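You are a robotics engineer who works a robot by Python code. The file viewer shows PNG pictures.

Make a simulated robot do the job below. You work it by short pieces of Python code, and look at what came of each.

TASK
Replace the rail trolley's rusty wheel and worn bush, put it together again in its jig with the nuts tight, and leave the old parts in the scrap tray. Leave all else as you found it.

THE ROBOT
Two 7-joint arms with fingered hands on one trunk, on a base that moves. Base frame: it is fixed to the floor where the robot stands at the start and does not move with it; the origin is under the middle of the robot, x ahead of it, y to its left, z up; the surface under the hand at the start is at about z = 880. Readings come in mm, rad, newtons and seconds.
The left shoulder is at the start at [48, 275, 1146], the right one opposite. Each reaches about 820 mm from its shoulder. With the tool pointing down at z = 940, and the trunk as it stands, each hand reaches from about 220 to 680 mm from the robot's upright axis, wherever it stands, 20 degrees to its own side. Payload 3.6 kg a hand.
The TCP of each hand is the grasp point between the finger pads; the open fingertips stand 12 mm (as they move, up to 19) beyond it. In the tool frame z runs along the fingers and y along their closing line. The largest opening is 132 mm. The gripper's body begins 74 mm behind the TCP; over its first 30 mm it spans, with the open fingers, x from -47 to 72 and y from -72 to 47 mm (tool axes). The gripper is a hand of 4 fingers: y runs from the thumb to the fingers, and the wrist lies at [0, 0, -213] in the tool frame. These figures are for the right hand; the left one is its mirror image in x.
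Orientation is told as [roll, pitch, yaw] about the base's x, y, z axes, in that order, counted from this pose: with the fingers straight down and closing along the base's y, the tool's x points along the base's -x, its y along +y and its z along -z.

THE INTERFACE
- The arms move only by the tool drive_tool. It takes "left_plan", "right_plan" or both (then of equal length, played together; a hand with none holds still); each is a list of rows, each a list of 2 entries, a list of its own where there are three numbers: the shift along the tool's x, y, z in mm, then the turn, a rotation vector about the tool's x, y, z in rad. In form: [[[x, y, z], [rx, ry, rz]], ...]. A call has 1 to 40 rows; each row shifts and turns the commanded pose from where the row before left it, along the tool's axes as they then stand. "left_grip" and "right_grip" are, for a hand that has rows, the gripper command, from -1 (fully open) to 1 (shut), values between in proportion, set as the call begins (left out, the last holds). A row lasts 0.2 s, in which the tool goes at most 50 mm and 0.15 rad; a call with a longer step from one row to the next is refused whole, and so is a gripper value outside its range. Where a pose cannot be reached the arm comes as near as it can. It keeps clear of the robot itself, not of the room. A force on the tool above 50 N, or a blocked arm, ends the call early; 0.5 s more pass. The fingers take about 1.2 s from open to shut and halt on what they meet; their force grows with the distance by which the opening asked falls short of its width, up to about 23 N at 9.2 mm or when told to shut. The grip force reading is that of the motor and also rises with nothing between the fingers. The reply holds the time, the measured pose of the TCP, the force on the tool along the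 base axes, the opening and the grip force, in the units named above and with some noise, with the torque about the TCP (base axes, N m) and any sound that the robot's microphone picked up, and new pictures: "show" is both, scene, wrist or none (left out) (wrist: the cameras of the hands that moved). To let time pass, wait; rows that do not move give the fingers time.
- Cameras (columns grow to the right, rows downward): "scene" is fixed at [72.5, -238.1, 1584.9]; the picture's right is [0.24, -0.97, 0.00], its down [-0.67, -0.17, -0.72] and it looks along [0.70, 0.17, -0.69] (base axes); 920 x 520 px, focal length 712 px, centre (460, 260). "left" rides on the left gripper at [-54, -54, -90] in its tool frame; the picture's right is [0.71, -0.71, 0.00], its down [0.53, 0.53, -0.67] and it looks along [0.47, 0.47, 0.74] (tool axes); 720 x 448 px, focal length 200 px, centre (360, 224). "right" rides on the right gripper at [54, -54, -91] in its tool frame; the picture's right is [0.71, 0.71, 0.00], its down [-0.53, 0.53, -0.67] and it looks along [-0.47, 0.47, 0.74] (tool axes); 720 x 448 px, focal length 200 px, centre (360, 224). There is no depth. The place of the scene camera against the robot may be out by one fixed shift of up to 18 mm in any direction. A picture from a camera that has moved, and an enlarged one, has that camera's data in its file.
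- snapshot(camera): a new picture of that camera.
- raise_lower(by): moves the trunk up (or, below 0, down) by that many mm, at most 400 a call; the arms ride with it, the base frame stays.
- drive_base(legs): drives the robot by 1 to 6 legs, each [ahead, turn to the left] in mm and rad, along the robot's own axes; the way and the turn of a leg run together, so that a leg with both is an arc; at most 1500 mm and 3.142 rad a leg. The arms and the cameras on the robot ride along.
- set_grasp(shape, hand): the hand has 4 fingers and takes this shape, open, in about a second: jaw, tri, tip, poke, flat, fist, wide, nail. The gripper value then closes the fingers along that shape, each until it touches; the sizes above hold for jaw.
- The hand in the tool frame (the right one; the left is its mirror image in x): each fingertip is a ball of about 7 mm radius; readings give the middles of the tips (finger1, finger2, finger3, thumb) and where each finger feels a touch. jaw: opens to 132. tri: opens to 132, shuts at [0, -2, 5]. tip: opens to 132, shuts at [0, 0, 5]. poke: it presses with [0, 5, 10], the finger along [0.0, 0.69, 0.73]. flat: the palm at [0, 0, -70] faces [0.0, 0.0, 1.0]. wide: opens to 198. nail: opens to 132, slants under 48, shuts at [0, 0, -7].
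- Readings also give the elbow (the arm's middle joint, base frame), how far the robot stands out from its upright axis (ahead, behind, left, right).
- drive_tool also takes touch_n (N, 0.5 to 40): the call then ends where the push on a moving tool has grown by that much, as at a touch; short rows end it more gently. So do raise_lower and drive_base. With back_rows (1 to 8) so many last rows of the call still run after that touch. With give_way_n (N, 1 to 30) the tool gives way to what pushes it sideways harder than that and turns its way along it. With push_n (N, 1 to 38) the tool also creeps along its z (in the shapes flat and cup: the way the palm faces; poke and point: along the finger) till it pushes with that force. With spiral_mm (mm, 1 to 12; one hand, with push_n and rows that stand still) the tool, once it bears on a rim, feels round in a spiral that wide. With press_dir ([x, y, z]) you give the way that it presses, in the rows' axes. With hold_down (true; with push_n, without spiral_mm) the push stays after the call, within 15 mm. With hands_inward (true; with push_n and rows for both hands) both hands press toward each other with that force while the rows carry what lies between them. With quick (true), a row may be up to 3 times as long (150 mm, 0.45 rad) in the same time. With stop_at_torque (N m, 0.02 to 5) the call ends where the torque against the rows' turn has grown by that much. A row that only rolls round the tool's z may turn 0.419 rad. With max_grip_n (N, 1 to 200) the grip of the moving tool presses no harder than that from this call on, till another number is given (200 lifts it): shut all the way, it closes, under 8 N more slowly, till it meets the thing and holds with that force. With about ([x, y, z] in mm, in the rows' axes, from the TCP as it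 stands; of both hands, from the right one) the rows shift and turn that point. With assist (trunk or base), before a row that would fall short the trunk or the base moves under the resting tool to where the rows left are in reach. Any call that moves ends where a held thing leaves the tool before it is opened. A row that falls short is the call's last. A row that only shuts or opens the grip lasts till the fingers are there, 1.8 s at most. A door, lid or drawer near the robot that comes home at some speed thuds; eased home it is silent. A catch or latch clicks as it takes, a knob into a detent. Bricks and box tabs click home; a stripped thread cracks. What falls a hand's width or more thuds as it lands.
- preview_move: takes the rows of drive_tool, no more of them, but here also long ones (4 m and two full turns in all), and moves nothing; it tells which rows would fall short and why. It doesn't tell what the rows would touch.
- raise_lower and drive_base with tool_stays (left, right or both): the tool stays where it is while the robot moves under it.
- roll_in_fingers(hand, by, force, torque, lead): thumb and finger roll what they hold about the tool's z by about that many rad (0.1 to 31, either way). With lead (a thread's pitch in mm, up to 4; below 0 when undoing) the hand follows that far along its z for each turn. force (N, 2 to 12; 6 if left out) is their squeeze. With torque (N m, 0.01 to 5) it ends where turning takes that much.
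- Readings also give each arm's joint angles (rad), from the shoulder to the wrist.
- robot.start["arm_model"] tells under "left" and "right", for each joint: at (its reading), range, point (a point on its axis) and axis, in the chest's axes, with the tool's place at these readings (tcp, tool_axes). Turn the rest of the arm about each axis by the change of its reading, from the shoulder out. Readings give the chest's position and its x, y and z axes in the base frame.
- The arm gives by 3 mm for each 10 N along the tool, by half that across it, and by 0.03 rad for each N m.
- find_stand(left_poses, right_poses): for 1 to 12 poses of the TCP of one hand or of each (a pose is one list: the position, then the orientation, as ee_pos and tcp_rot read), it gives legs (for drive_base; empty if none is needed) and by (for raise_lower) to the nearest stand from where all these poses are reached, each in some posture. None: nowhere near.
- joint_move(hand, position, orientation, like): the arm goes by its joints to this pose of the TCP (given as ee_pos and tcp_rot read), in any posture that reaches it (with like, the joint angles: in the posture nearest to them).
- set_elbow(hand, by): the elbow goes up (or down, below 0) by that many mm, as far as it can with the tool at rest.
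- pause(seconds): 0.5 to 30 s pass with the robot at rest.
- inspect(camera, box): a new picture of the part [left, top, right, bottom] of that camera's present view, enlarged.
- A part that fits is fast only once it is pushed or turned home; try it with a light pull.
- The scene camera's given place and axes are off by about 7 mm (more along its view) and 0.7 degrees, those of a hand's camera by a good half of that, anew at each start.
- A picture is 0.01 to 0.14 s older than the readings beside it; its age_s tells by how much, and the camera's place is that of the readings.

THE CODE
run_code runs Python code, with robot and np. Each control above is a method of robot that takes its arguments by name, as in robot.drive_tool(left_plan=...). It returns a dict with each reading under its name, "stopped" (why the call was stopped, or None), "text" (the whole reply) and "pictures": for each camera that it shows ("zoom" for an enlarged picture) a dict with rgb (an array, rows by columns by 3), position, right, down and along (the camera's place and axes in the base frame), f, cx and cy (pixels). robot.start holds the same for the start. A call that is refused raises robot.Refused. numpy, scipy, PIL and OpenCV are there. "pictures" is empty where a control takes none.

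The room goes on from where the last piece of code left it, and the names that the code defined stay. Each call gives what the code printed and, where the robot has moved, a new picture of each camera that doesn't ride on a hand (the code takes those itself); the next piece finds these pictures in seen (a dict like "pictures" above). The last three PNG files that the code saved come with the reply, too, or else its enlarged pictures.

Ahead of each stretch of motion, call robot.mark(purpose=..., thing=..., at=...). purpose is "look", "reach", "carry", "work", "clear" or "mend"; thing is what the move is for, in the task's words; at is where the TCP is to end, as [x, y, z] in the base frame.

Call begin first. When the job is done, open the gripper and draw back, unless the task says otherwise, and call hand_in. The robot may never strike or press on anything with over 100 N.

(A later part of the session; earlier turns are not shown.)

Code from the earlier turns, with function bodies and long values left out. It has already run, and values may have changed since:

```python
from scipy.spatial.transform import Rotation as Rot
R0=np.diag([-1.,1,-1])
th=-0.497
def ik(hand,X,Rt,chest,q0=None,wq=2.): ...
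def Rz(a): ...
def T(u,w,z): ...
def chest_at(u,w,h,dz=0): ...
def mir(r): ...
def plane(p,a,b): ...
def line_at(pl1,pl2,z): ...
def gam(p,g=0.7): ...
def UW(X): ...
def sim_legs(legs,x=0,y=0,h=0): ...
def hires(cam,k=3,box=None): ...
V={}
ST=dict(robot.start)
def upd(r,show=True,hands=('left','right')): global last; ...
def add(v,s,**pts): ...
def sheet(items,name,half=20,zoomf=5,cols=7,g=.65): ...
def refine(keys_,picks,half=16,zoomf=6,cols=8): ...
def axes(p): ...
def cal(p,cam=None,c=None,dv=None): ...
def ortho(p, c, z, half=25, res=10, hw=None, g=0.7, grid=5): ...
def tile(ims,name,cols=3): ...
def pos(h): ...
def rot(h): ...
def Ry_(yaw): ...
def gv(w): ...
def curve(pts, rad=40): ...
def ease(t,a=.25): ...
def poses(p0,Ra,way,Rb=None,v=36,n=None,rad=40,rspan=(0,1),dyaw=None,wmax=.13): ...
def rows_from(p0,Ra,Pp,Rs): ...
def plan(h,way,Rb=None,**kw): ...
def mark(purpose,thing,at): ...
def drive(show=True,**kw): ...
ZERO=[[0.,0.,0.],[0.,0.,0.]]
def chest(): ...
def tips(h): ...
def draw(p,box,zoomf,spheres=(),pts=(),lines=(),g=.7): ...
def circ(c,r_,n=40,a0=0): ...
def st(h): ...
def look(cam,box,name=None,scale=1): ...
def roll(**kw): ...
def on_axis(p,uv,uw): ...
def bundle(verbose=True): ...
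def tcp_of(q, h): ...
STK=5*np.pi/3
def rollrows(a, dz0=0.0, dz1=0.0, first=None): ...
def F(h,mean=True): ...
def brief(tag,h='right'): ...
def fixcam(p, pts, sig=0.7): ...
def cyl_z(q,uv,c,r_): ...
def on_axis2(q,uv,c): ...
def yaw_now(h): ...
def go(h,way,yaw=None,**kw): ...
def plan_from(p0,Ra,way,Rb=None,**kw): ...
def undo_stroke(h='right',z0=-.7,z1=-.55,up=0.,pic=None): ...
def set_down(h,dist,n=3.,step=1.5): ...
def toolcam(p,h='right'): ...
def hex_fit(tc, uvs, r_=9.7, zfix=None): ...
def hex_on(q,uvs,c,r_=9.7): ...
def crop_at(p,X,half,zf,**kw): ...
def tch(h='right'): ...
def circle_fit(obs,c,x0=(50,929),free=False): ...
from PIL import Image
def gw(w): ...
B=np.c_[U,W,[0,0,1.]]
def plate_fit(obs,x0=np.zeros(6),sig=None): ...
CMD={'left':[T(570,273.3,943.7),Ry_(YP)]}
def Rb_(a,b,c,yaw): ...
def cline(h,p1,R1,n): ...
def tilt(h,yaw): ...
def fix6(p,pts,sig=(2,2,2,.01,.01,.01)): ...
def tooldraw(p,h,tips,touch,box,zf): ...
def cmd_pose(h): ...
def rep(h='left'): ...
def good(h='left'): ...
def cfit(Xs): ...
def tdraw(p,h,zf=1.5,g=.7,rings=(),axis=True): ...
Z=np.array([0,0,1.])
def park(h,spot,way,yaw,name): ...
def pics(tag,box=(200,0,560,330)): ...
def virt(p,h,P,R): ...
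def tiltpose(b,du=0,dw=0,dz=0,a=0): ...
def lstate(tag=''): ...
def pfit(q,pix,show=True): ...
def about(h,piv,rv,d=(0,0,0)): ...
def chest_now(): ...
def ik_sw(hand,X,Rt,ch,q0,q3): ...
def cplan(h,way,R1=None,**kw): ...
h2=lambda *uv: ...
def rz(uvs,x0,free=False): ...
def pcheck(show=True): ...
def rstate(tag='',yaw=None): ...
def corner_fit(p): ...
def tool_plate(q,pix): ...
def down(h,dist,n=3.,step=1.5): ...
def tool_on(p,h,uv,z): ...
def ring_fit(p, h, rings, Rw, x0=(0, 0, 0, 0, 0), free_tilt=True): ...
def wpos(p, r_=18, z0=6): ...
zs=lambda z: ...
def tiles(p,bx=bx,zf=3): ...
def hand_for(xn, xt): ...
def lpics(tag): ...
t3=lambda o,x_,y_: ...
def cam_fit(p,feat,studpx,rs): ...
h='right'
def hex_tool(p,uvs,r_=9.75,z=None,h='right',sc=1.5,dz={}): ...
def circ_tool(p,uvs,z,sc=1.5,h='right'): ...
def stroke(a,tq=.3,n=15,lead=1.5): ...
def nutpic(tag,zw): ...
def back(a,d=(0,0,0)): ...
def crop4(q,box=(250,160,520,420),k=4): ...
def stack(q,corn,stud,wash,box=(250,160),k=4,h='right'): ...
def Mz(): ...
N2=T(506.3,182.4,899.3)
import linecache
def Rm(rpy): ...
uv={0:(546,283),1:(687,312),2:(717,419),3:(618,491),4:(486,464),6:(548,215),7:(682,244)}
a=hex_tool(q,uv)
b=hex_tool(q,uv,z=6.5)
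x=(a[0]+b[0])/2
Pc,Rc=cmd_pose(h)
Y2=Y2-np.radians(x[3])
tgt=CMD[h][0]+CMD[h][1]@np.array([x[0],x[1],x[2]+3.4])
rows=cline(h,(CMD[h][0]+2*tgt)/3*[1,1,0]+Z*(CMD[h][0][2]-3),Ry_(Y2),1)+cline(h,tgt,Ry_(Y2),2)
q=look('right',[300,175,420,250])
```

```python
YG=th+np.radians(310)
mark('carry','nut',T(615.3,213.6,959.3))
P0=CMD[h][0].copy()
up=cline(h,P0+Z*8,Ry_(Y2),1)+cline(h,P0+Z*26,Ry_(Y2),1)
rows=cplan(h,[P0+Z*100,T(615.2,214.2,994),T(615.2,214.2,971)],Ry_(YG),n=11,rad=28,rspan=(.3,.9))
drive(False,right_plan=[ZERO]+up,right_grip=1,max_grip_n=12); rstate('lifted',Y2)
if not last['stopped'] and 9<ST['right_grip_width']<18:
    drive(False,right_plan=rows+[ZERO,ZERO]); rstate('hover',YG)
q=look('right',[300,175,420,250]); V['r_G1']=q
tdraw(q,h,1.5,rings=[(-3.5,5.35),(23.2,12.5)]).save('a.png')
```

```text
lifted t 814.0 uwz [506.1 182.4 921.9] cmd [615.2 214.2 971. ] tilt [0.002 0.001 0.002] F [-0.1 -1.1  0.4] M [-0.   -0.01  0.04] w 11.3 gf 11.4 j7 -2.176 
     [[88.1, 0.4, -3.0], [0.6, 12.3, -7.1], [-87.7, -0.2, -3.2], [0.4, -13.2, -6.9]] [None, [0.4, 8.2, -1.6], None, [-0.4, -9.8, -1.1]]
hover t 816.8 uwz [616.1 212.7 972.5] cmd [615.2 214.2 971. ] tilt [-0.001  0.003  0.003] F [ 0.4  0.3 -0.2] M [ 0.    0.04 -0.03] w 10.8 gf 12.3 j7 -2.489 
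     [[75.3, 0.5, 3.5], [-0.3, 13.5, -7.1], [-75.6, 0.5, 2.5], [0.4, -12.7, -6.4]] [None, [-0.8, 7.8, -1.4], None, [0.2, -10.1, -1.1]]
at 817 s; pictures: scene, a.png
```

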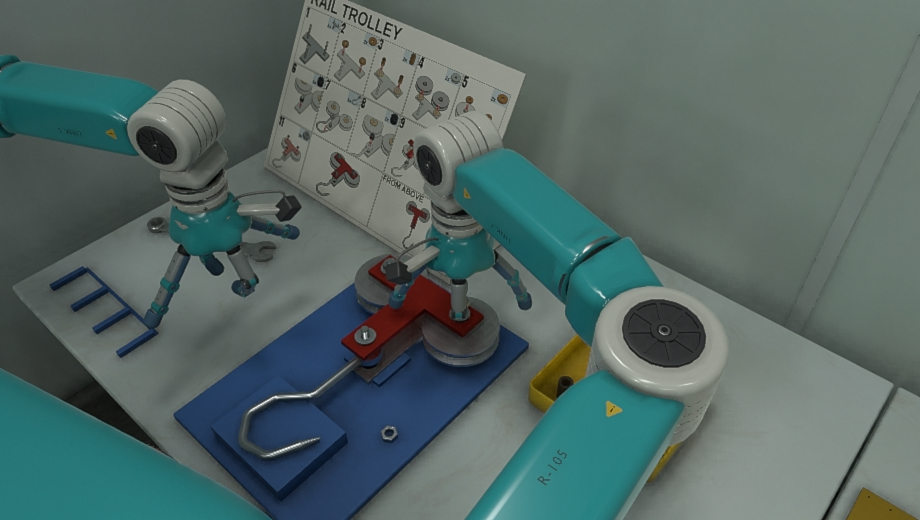

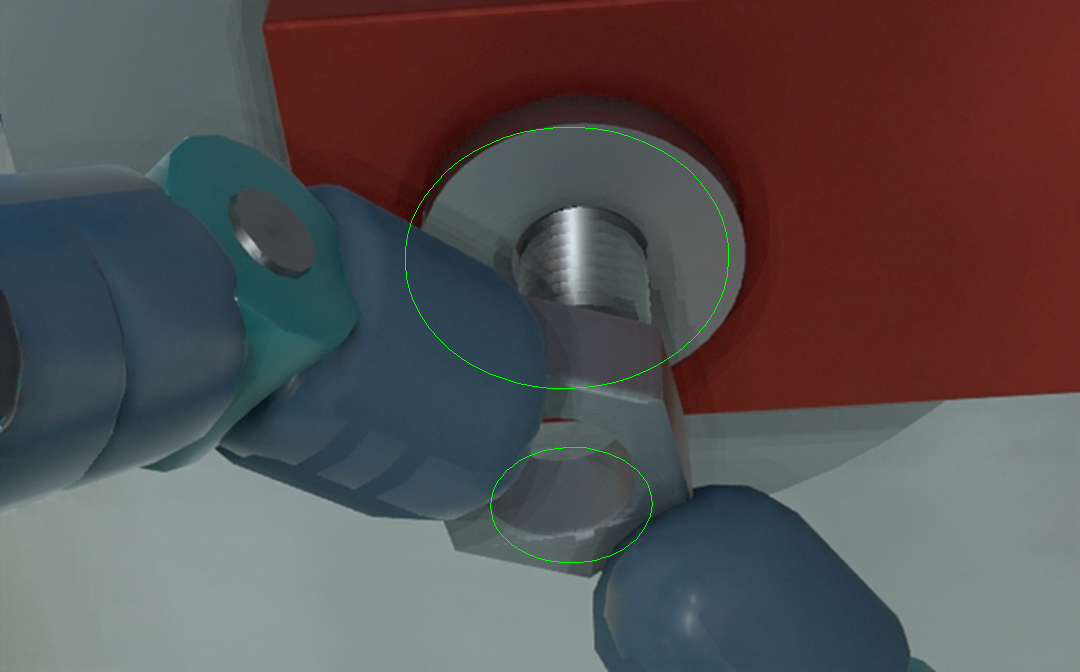

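```python
print(hex_tool(q,{1:(664,402),2:(693,499),3:(590,577),4:(455,549),7:(660,324)}))
wp=[(583,123),(745,255),(722,188),(660,139),(500,141),(445,185),(424,222),(728,315),(674,365)]
for z in (22.5,23.2,24,25): print(z,circ_tool(q,wp,z))
crop4(q,(250,130,520,410)).save('a.png')
```

```text
(array([-0.47, -0.95, -1.01,  0.17]), np.float64(1.51))
22.5 (array([ 1.21,  0.31, 12.58]), array([ 0.05, -0.03, -0.08, -0.  ,  0.08, -0.05, -0.04,  0.04,  0.02]))
23.2 (array([ 0.86,  0.69, 12.66]), array([ 0.06, -0.03, -0.08, -0.  ,  0.08, -0.05, -0.04,  0.04,  0.02]))
24 (array([ 0.45,  1.13, 12.75]), array([ 0.06, -0.03, -0.08, -0.  ,  0.08, -0.05, -0.05,  0.04,  0.02]))
25 (array([-0.05,  1.67, 12.86]), array([ 0.06, -0.03, -0.08, -0.  ,  0.08, -0.05, -0.05,  0.04,  0.02]))
at 817 s; pictures: a.png
```

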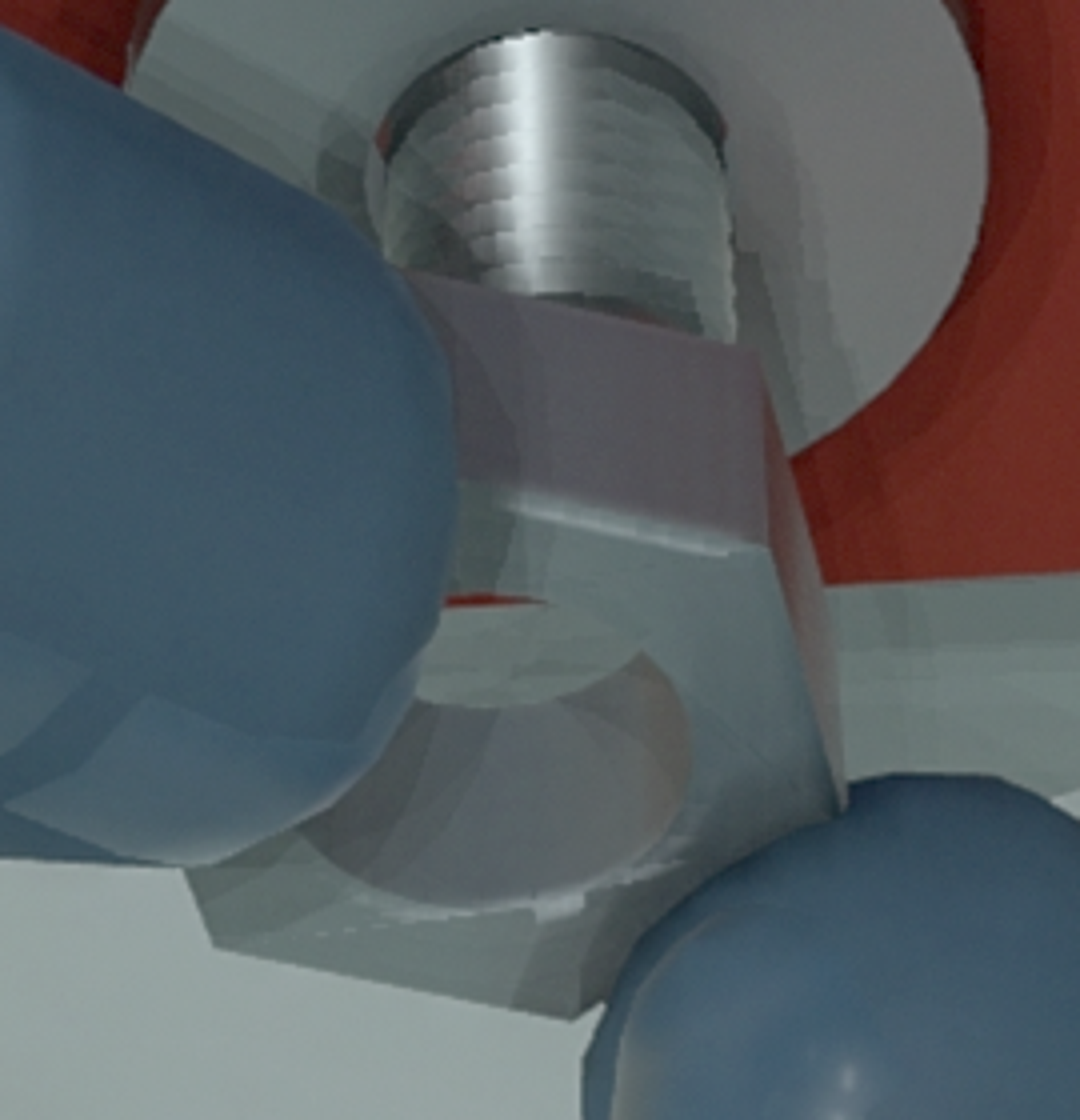

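```python
mark('carry','nut',T(615.3,213.6,961.5))
d=Ry_(YG)@np.array([1.3,1.4,0]); print(UW(d))
rows=cline(h,CMD[h][0]+d-Z*1.5,Ry_(YG),1)+cline(h,CMD[h][0]-Z*10.5,Ry_(YG),8)
drive(False,right_plan=rows,touch_n=2.5); rstate('on stud',YG)
q=look('right',[300,175,420,250]); V['r_G2']=q
tdraw(q,h,1.5,rings=[(-1,9.75),(13.5,12.5)]).save('a.png')
```

```text
[0.237 1.896 0.   ]
on stud t 819.1 uwz [615.3 215.4 962.5] cmd [615.4 216.1 959. ] tilt [-0.001  0.003  0.003] F [-1.3  1.5 -2. ] M [ 0.01 -0.03  0.  ] w 10.8 gf 12.1 j7 -2.487 stopped in row 9 (right hand): the force on the tool changed by as much as was asked; the commanded pose now lies on the row's line, as far along as the tool got
     [[75.3, 0.5, 3.5], [0.4, 12.8, -5.8], [-75.6, 0.5, 2.5], [0.7, -12.2, -6.3]] [None, [0.1, 9.8, -1.0], None, [-1.0, -7.5, -1.3]]
at 819 s; pictures: scene, a.png
```

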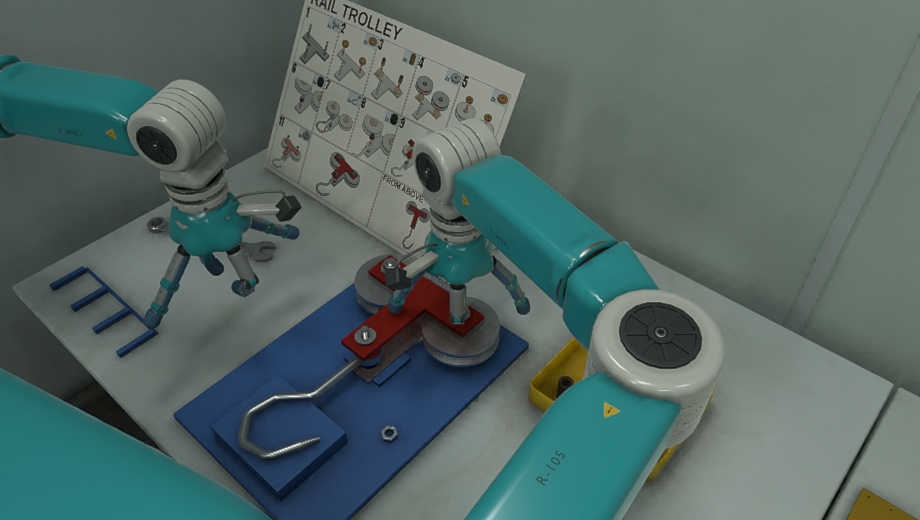

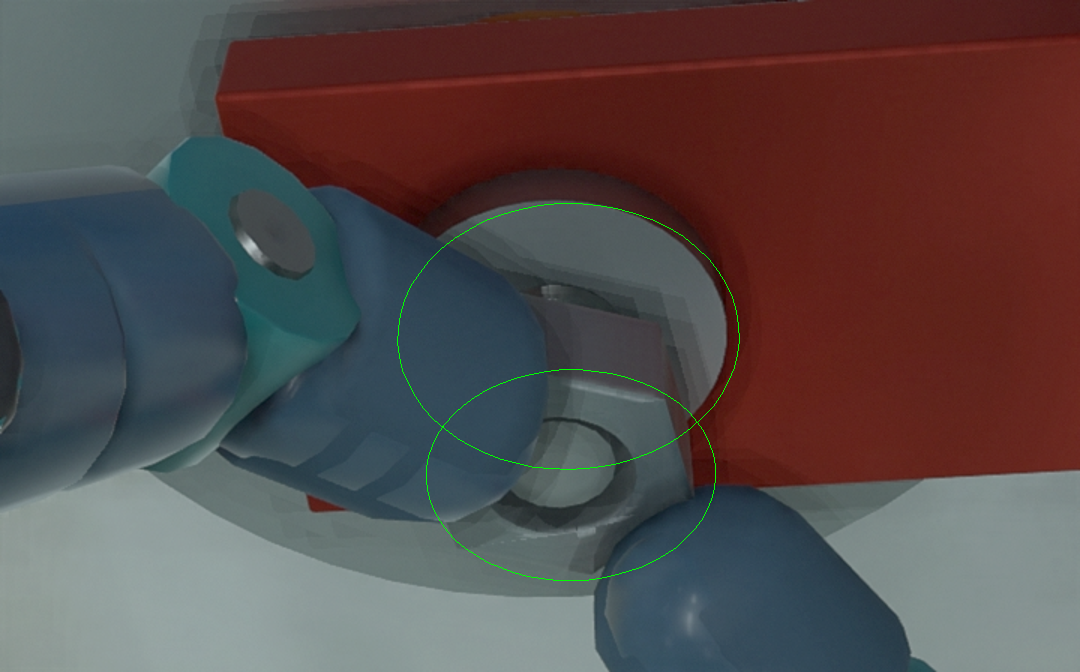

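```python
mark('work','nut',T(615.3,214,960.5))
rows=rollrows(STK); rows[0]=[[-.4,-.5,.4],rows[0][1]]
drive(False,right_plan=rows,push_n=2.5,stop_at_torque=.3); rstate('stroke1',YG-STK)
nutpic('r_G3',12).save('a.png')
```

```text
stroke1 t 822.7 uwz [615.3 214.4 961.2] cmd [615.4 216.1 959. ] tilt [-0.004  0.004  0.001] F [-1.2 -1.9  2.6] M [-0.   -0.01  0.01] w 11.2 gf 12.6 j7 2.745 
     [[75.3, 0.5, 3.5], [-0.5, 12.6, -7.1], [-75.6, 0.5, 2.5], [0.4, -12.8, -7.3]] [None, [-0.7, 8.2, -0.3], None, [0.2, -9.6, -1.0]]
at 823 s; pictures: scene, a.png
```

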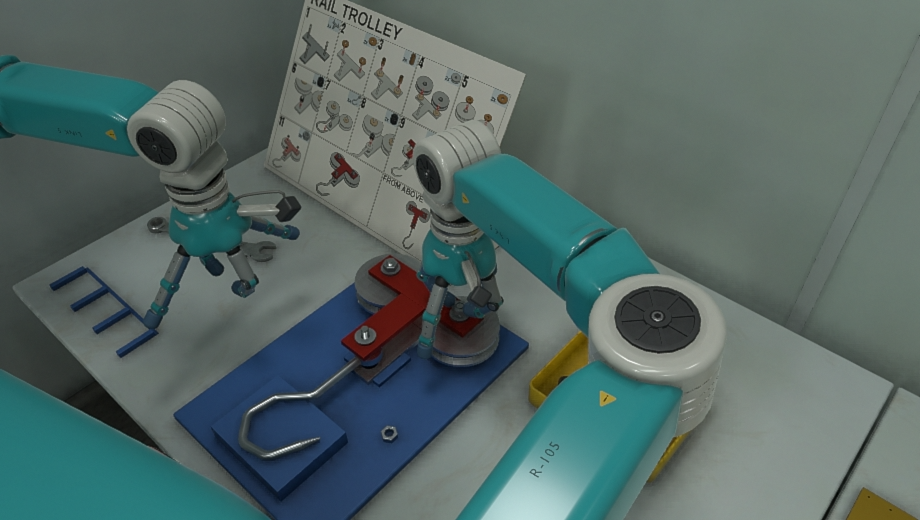

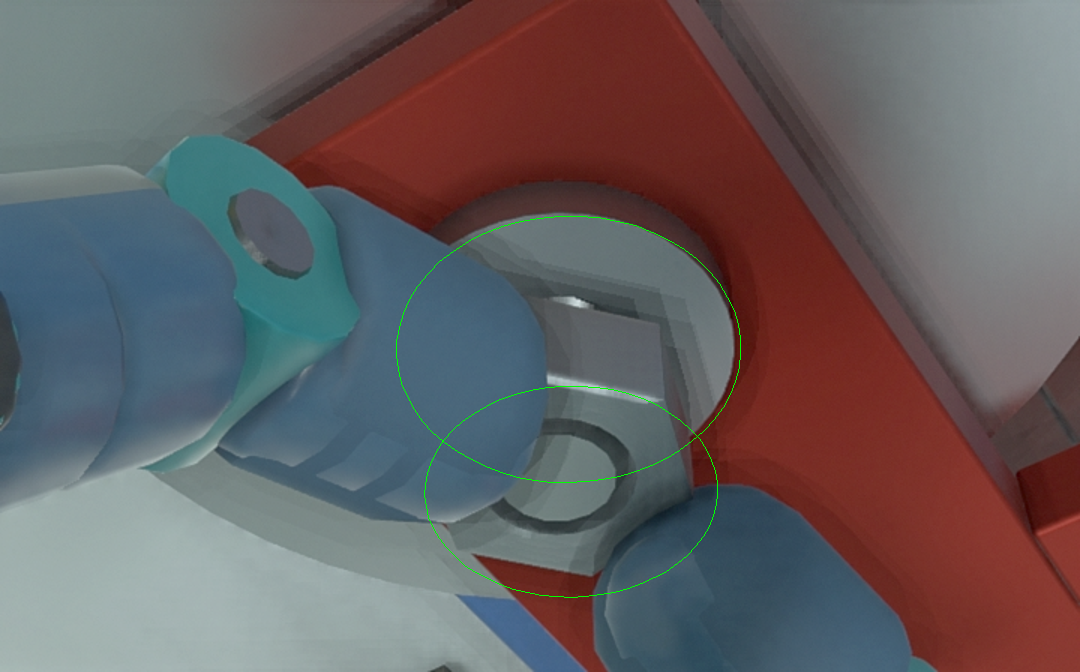

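```python
def sheet(ims,name='a.png'):
    out=Image.new('RGB',(1500,450*((len(ims)+2)//3)))
    for i,im in enumerate(ims): out.paste(im.crop((320,190,820,640)),(500*(i%3),450*(i//3)))
    out.save(name)
mark('work','nut',T(615.3,214,955.5))
ims=[]
back(STK,(-.2,-.3,-2.0)); rstate('back',YG); ims.append(nutpic('r_G4',9.5))
stroke(STK,tq=.2); rstate('stroke2',YG-STK); ims.append(nutpic('r_G5',8.25))
if not last['stopped'] and F(h)[2]<5:
    back(STK,(0,0,.3)); rstate('back',YG); ims.append(nutpic('r_G6',8.55))
    stroke(STK,tq=.2); rstate('stroke3',YG-STK); ims.append(nutpic('r_G7',7.3))
sheet(ims)
```

```text
back t 827.0 uwz [617.1 215.1 958.3] cmd [615.4 216.1 959. ] tilt [0.001 0.007 0.008] F [ 0.5  0.7 -0.1] M [-0.02 -0.01  0.  ] w 24.6 gf 0.0 j7 -2.492 
     [[92.7, 0.3, -6.3], [-0.1, 19.2, -7.1], [-89.0, 0.2, -3.9], [0.4, -18.6, -6.3]] None
stroke2 t 831.2 uwz [617.5 214.9 957.9] cmd [615.4 216.1 959. ] tilt [ 0.004  0.002 -0.004] F [1.9 0.3 1.7] M [-0.    0.01  0.02] w 11.9 gf 14.6 j7 2.751 
     [[76.1, -0.2, 4.4], [-0.2, 13.2, -7.8], [-80.5, -0.9, 1.6], [-0.1, -13.3, -7.5]] [None, [-0.2, 7.7, -1.4], None, [1.1, -9.1, -2.3]]
back t 835.5 uwz [615.9 213.9 955.9] cmd [615.4 216.1 959. ] tilt [-0.001  0.004  0.005] F [-0.5  0.2  0.4] M [0.02 0.   0.03] w 25.2 gf 0.1 j7 -2.485 
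     [[95.5, 0.3, -10.5], [0.3, 18.9, -6.7], [-90.2, 0.1, -3.9], [0.2, -18.5, -7.4]] None
stroke3 t 839.5 uwz [615.9 213.7 955.9] cmd [615.4 216.1 959. ] tilt [0.    0.004 0.006] F [ 2.6 -1.4  0.8] M [ 0.01 -0.    0.  ] w 11.2 gf 14.7 j7 2.744 
     [[76.7, 0.2, 4.3], [0.3, 12.4, -6.7], [-76.2, 1.0, 3.7], [0.0, -13.0, -6.9]] [None, [-1.2, 7.8, -0.8], None, [0.8, -8.6, -2.2]]
at 840 s; pictures: scene, a.png
```

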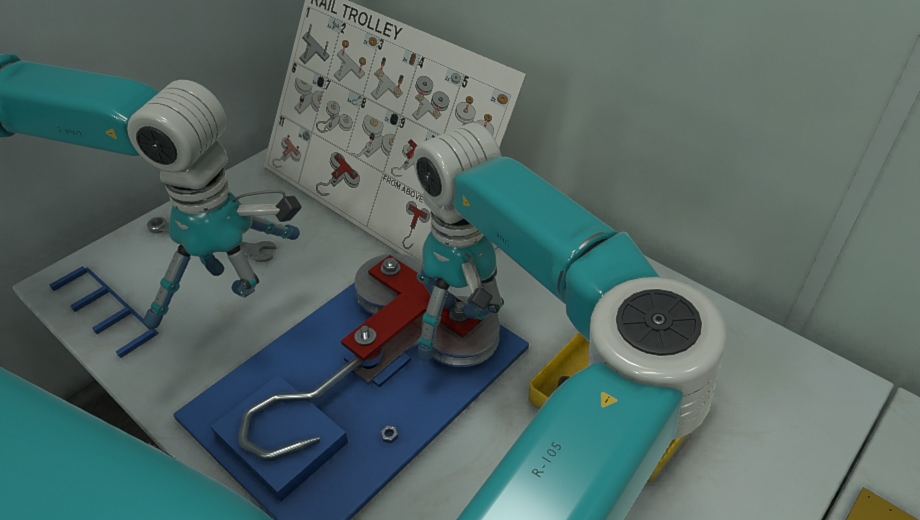

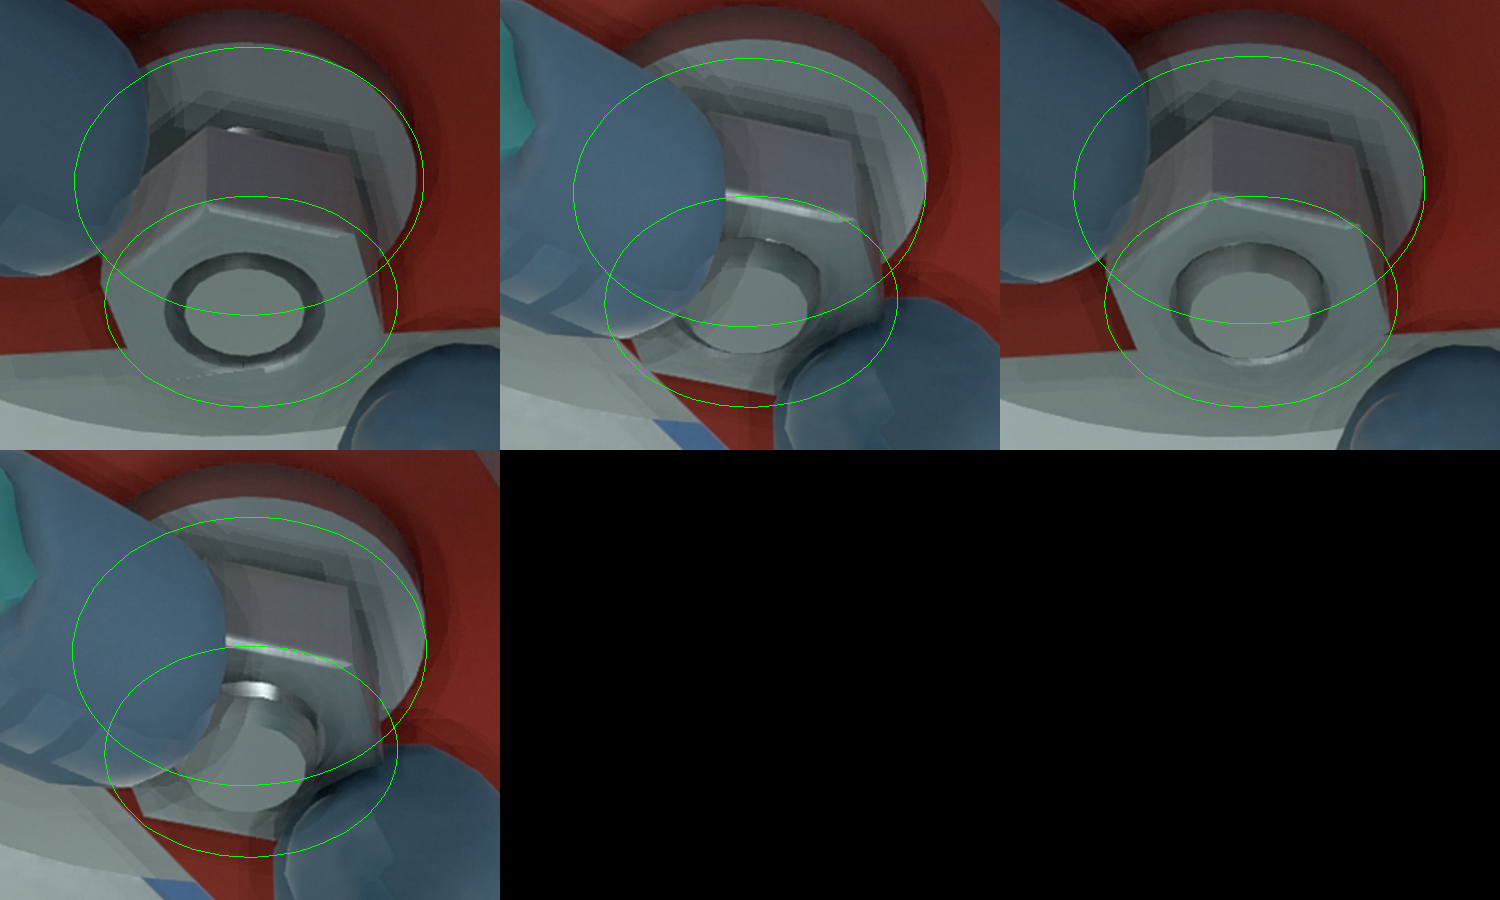

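```python
mark('work','nut',T(615.5,214,952))
ims=[]; YG2=YG-STK+np.pi
for i in range(3):
    back(np.pi,(.3,-.1,-2.2) if i==0 else (0,0,0)); rstate('back',YG2); ims.append(nutpic('r_G1%d'%i,6.2-.75*i))
    stroke(np.pi,tq=.15,n=18); rstate('stroke%d'%(4+i),None); ims.append(nutpic('r_G2%d'%i,5.45-.75*i))
    if last['stopped'] or abs(Mz())>.12 or F(h)[2]>5: break
sheet(ims)
```

```text
back t 842.7 uwz [616.1 213.6 954.6] cmd [615.4 216.1 959. ] tilt [-0.003  0.005  0.006] F [ 1.1 -0.2 -1. ] M [-0.05  0.01  0.  ] w 25.2 gf 0.1 j7 -0.394 
     [[95.9, 0.4, -8.9], [0.8, 20.0, -5.5], [-94.0, -0.6, -7.2], [0.4, -19.4, -6.8]] None
stroke4 t 846.0 uwz [616.2 215.8 956.7] cmd [615.4 216.1 959. ] tilt [ 0.006  0.002 -0.   ] F [0.8 0.1 6.5] M [ 0.02 -0.02  0.06] w 9.4 gf 17.6 j7 2.744 
     [[77.3, 0.7, 2.8], [-0.2, 9.2, -9.8], [-76.0, 0.8, 3.9], [-0.4, -11.0, -6.6]] [None, [-0.9, 5.2, -3.2], None, [-0.5, -7.7, -1.4]]
at 846 s; pictures: scene, a.png
```

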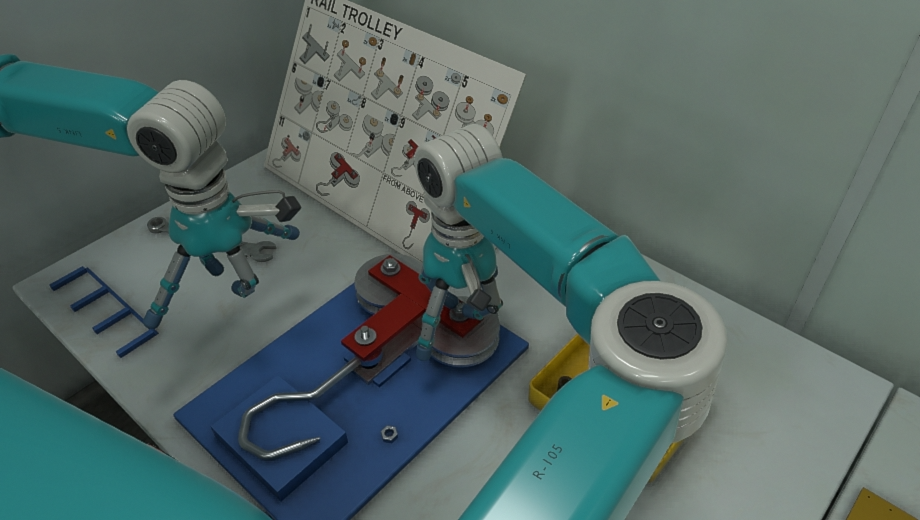

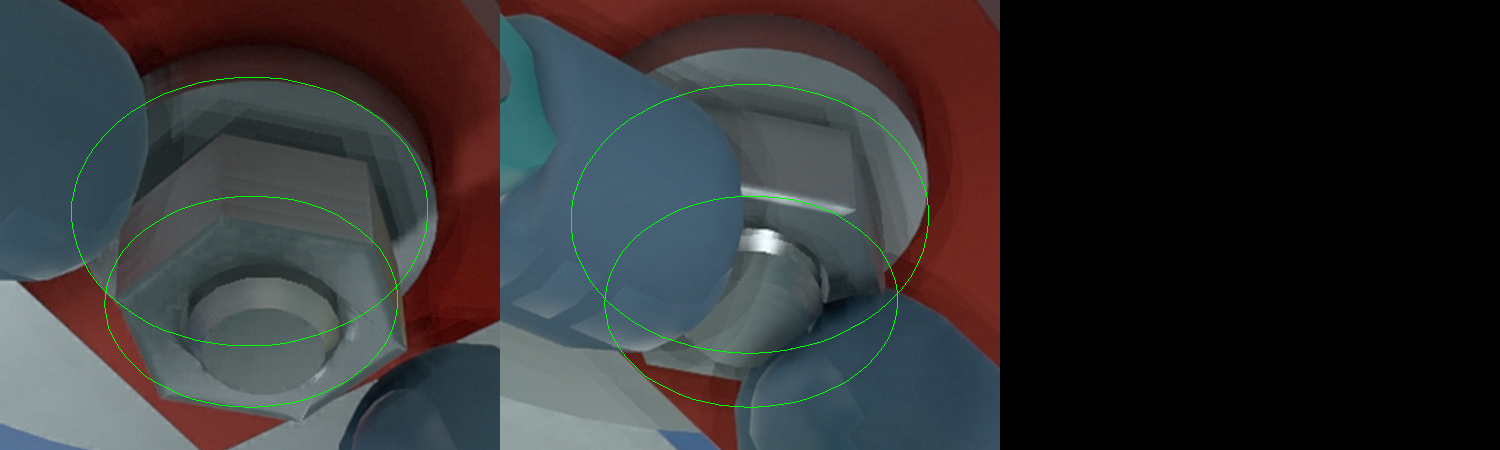

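```python
back(np.pi,(0,0,0)); upd(robot.pause(seconds=.5),False); rstate('back',YG2)
q=look('right',[300,175,420,250]); V['r_G30']=q; crop4(q).save('a.png'); crop4(V['r_G10']).save('b.png')
```

```text
back t 850.1 uwz [616.2 215.3 953.7] cmd [615.4 216.1 959. ] tilt [0.005 0.004 0.004] F [-0.1 -0.   0.2] M [-0.02 -0.    0.  ] w 25.8 gf 0.0 j7 -0.394 
     [[91.2, -0.5, -5.5], [0.4, 19.6, -6.9], [-94.5, 0.4, -7.8], [0.2, -19.3, -7.5]] None
at 850 s; pictures: scene, a.png, b.png
```

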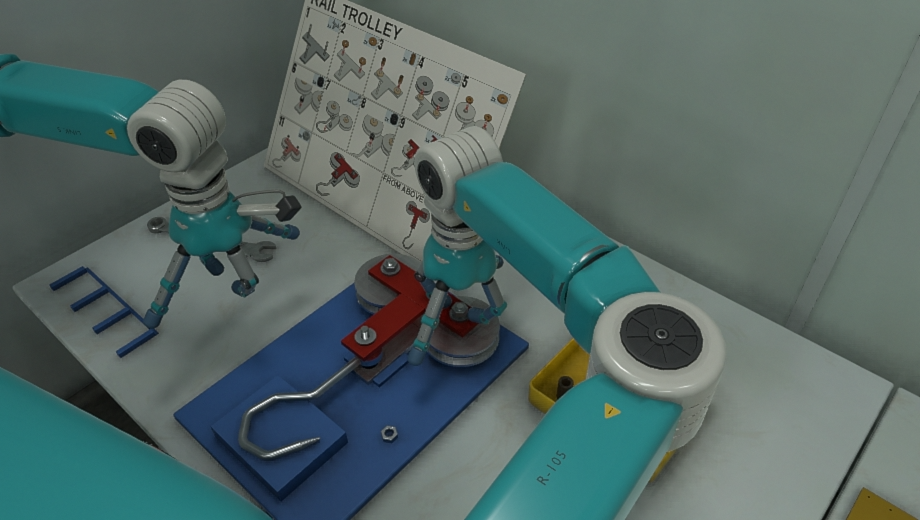

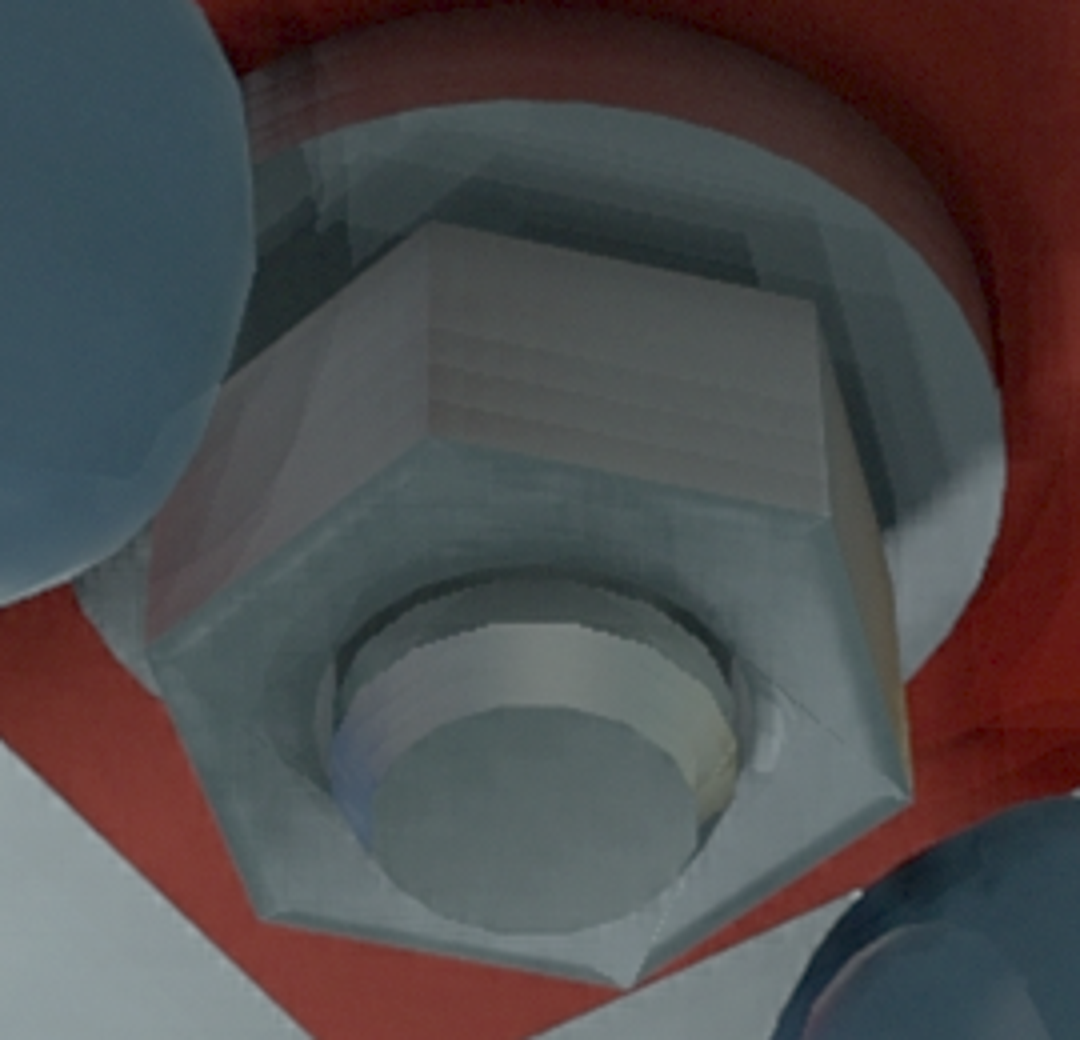

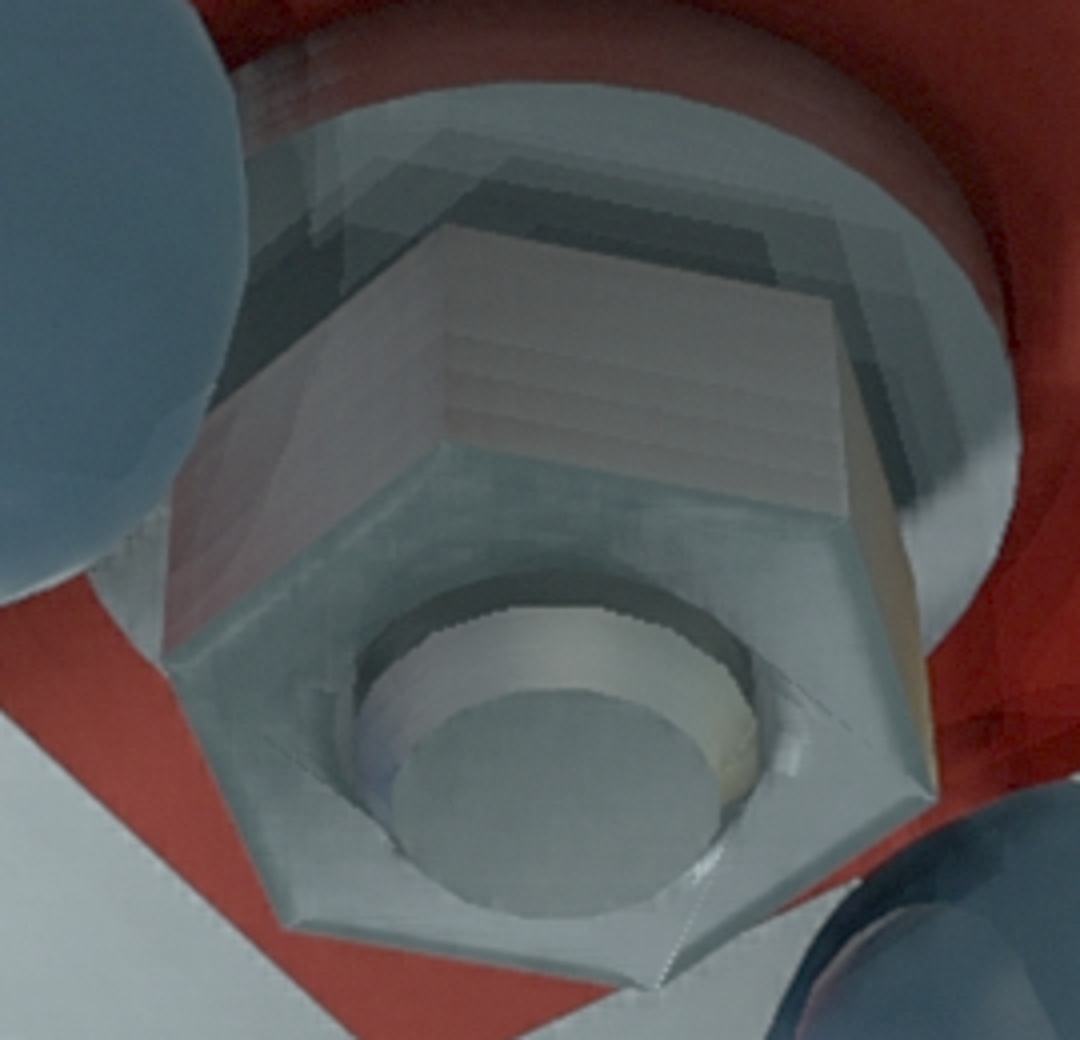

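```python
ims=[]
for i in range(2):
    if i: back(np.pi,(0,0,0)); rstate('back',YG2); ims.append(nutpic('r_G3%d'%i,4.7))
    stroke(np.pi,tq=.15,n=12); rstate('stroke%d'%(5+i),None); ims.append(nutpic('r_G4%d'%i,4.7-.75*i))
    if last['stopped'] or abs(Mz())>.12: break
sheet(ims); crop4(V['r_G4%d'%i]).save('b.png')
```

```text
stroke5 t 853.3 uwz [617.1 214.5 954.4] cmd [615.4 216.1 959. ] tilt [ 0.002 -0.001  0.   ] F [-0.2  0.5  3.9] M [-0.05  0.01  0.  ] w 12.0 gf 11.9 j7 2.749 
     [[76.1, -0.1, 4.3], [-0.1, 11.1, -8.0], [-76.0, -0.4, 4.2], [0.1, -11.7, -8.8]] [None, [-0.5, 8.5, -2.9], None, [-0.2, -8.6, -2.0]]
back t 857.5 uwz [616.6 215.9 952.7] cmd [615.4 216.1 959. ] tilt [0.001 0.002 0.009] F [ 0.2 -0.6 -0.4] M [ 0.02  0.01 -0.01] w 25.8 gf 0.1 j7 -0.396 
     [[95.2, -0.3, -8.0], [-0.6, 19.2, -7.6], [-94.7, 0.0, -8.0], [-0.3, -18.6, -6.8]] None
stroke6 t 861.1 uwz [616.3 214.9 954.9] cmd [615.4 216.1 959. ] tilt [-0.002  0.002  0.   ] F [0.5 0.2 6.6] M [ 0.01 -0.03  0.06] w 11.0 gf 12.3 j7 2.751 
     [[83.1, 0.1, -0.2], [0.5, 9.0, -9.1], [-74.4, -0.7, 4.4], [-0.1, -12.6, -7.3]] [None, [-1.5, 4.9, -4.3], None, [-0.5, -8.4, -1.2]]
at 861 s; pictures: scene, a.png, b.png
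```

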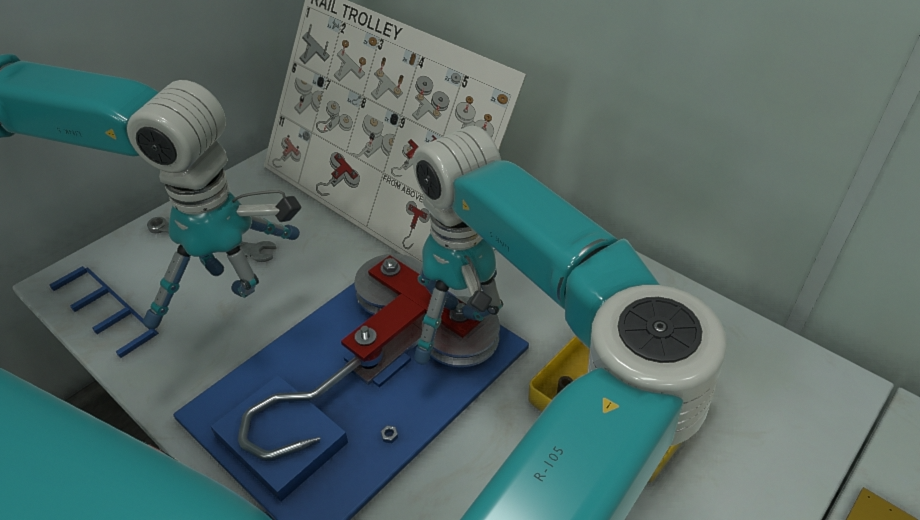

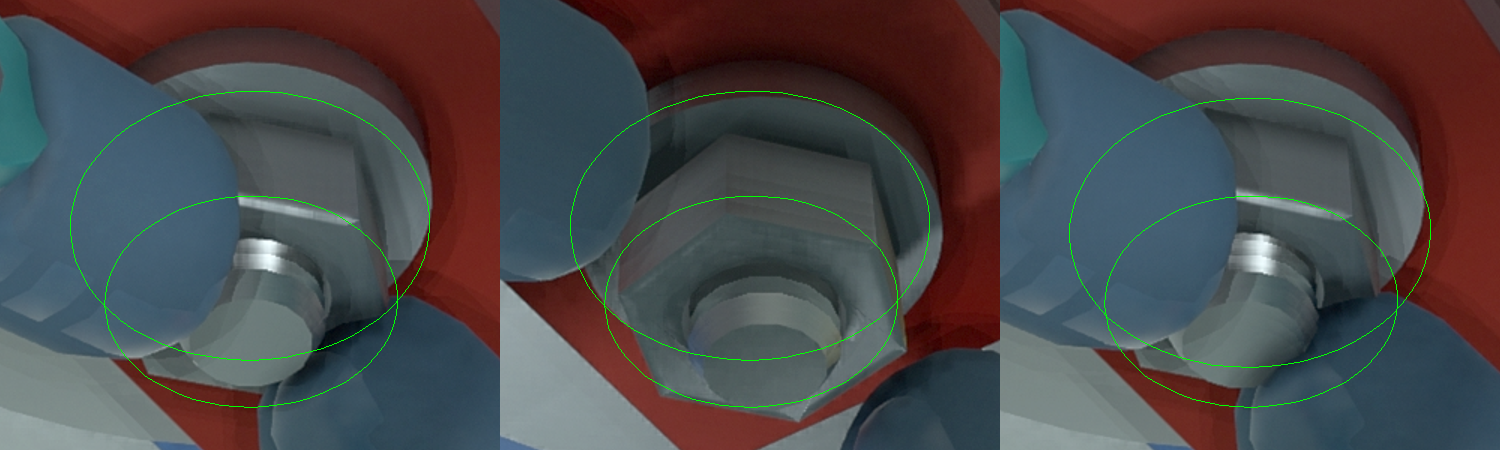

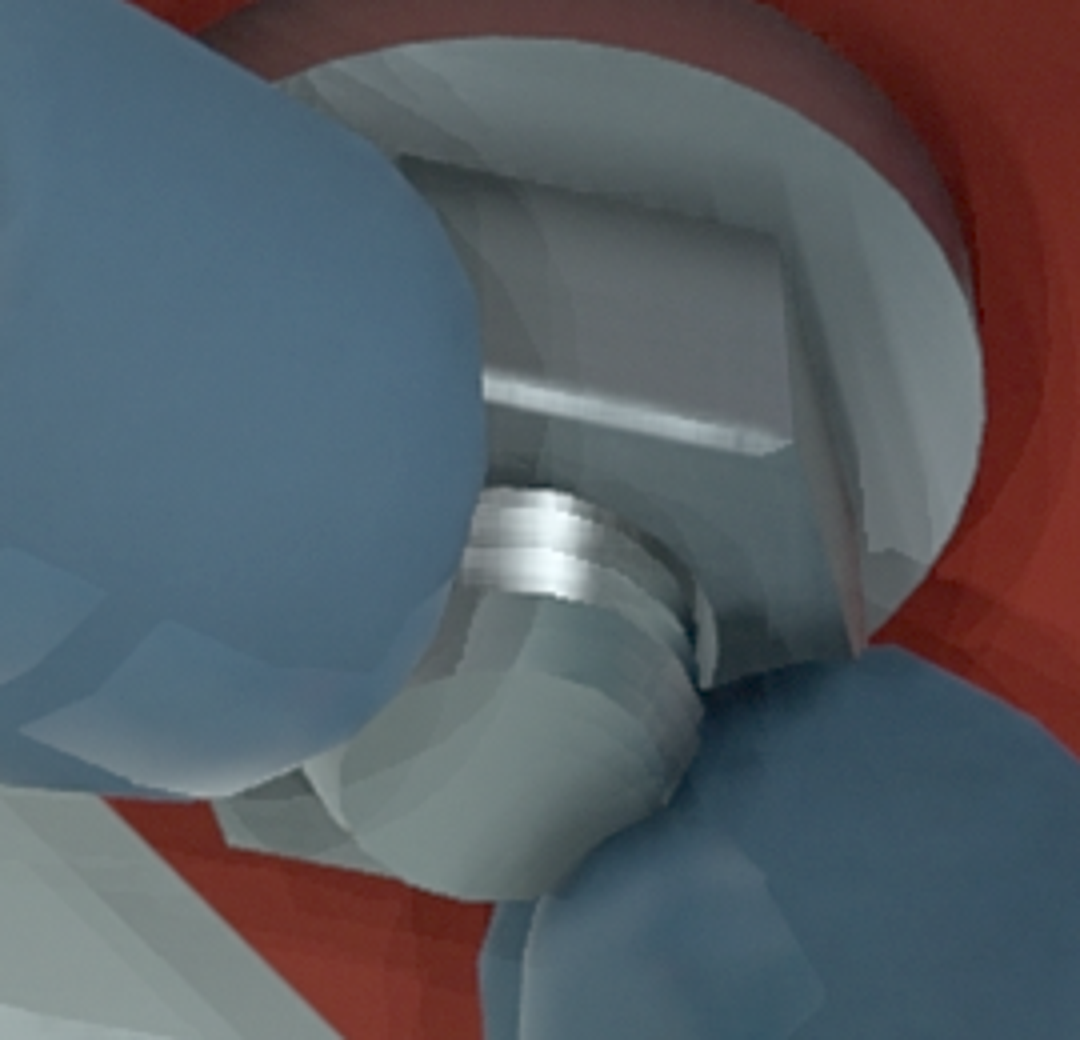

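```python
back(np.pi/3,(0,0,.3)); rstate('back'); ims=[nutpic('r_G50',4)]
def snug(a,tq=.22):
    n=int(np.ceil(a/.1))
    drive(False,right_plan=[ZERO]+[[[0,0,.15/n],[0,0,a/n]]]*n,right_grip=1,max_grip_n=20,stop_at_torque=tq)
snug(np.radians(66)); rstate('snug'); ims.append(nutpic('r_G51',4)); sheet(ims); crop4(V['r_G50']).save('b.png')
```

```text
back t 864.2 uwz [616.2 215.3 951.7] cmd [615.4 216.1 959. ] tilt [ 0.     0.003 -0.   ] F [ 0.1 -1.2  0.3] M [ 0.   -0.01 -0.01] w 25.5 gf 0.0 j7 1.696 
     [[94.1, -0.5, -7.2], [-0.2, 20.2, -7.1], [-94.5, 0.2, -7.1], [-0.3, -19.3, -7.4]] None
snug t 868.7 uwz [616.4 215.  951.5] cmd [615.4 216.1 959. ] tilt [ 0.     0.007 -0.   ] F [ 1.7 -0.4 -0.5] M [ 0.02 -0.01  0.15] w 11.5 gf 20.0 j7 2.7 stopped in row 12 (right hand): the torque grew by the amount asked; the commanded pose is now the measured one
     [[74.9, -0.3, 3.7], [-0.6, 12.0, -5.5], [-75.8, -0.4, 4.1], [0.0, -12.7, -6.7]] [None, [-3.3, 8.1, -1.9], None, [2.5, -9.7, -1.6]]
at 869 s; pictures: scene, a.png, b.png
```

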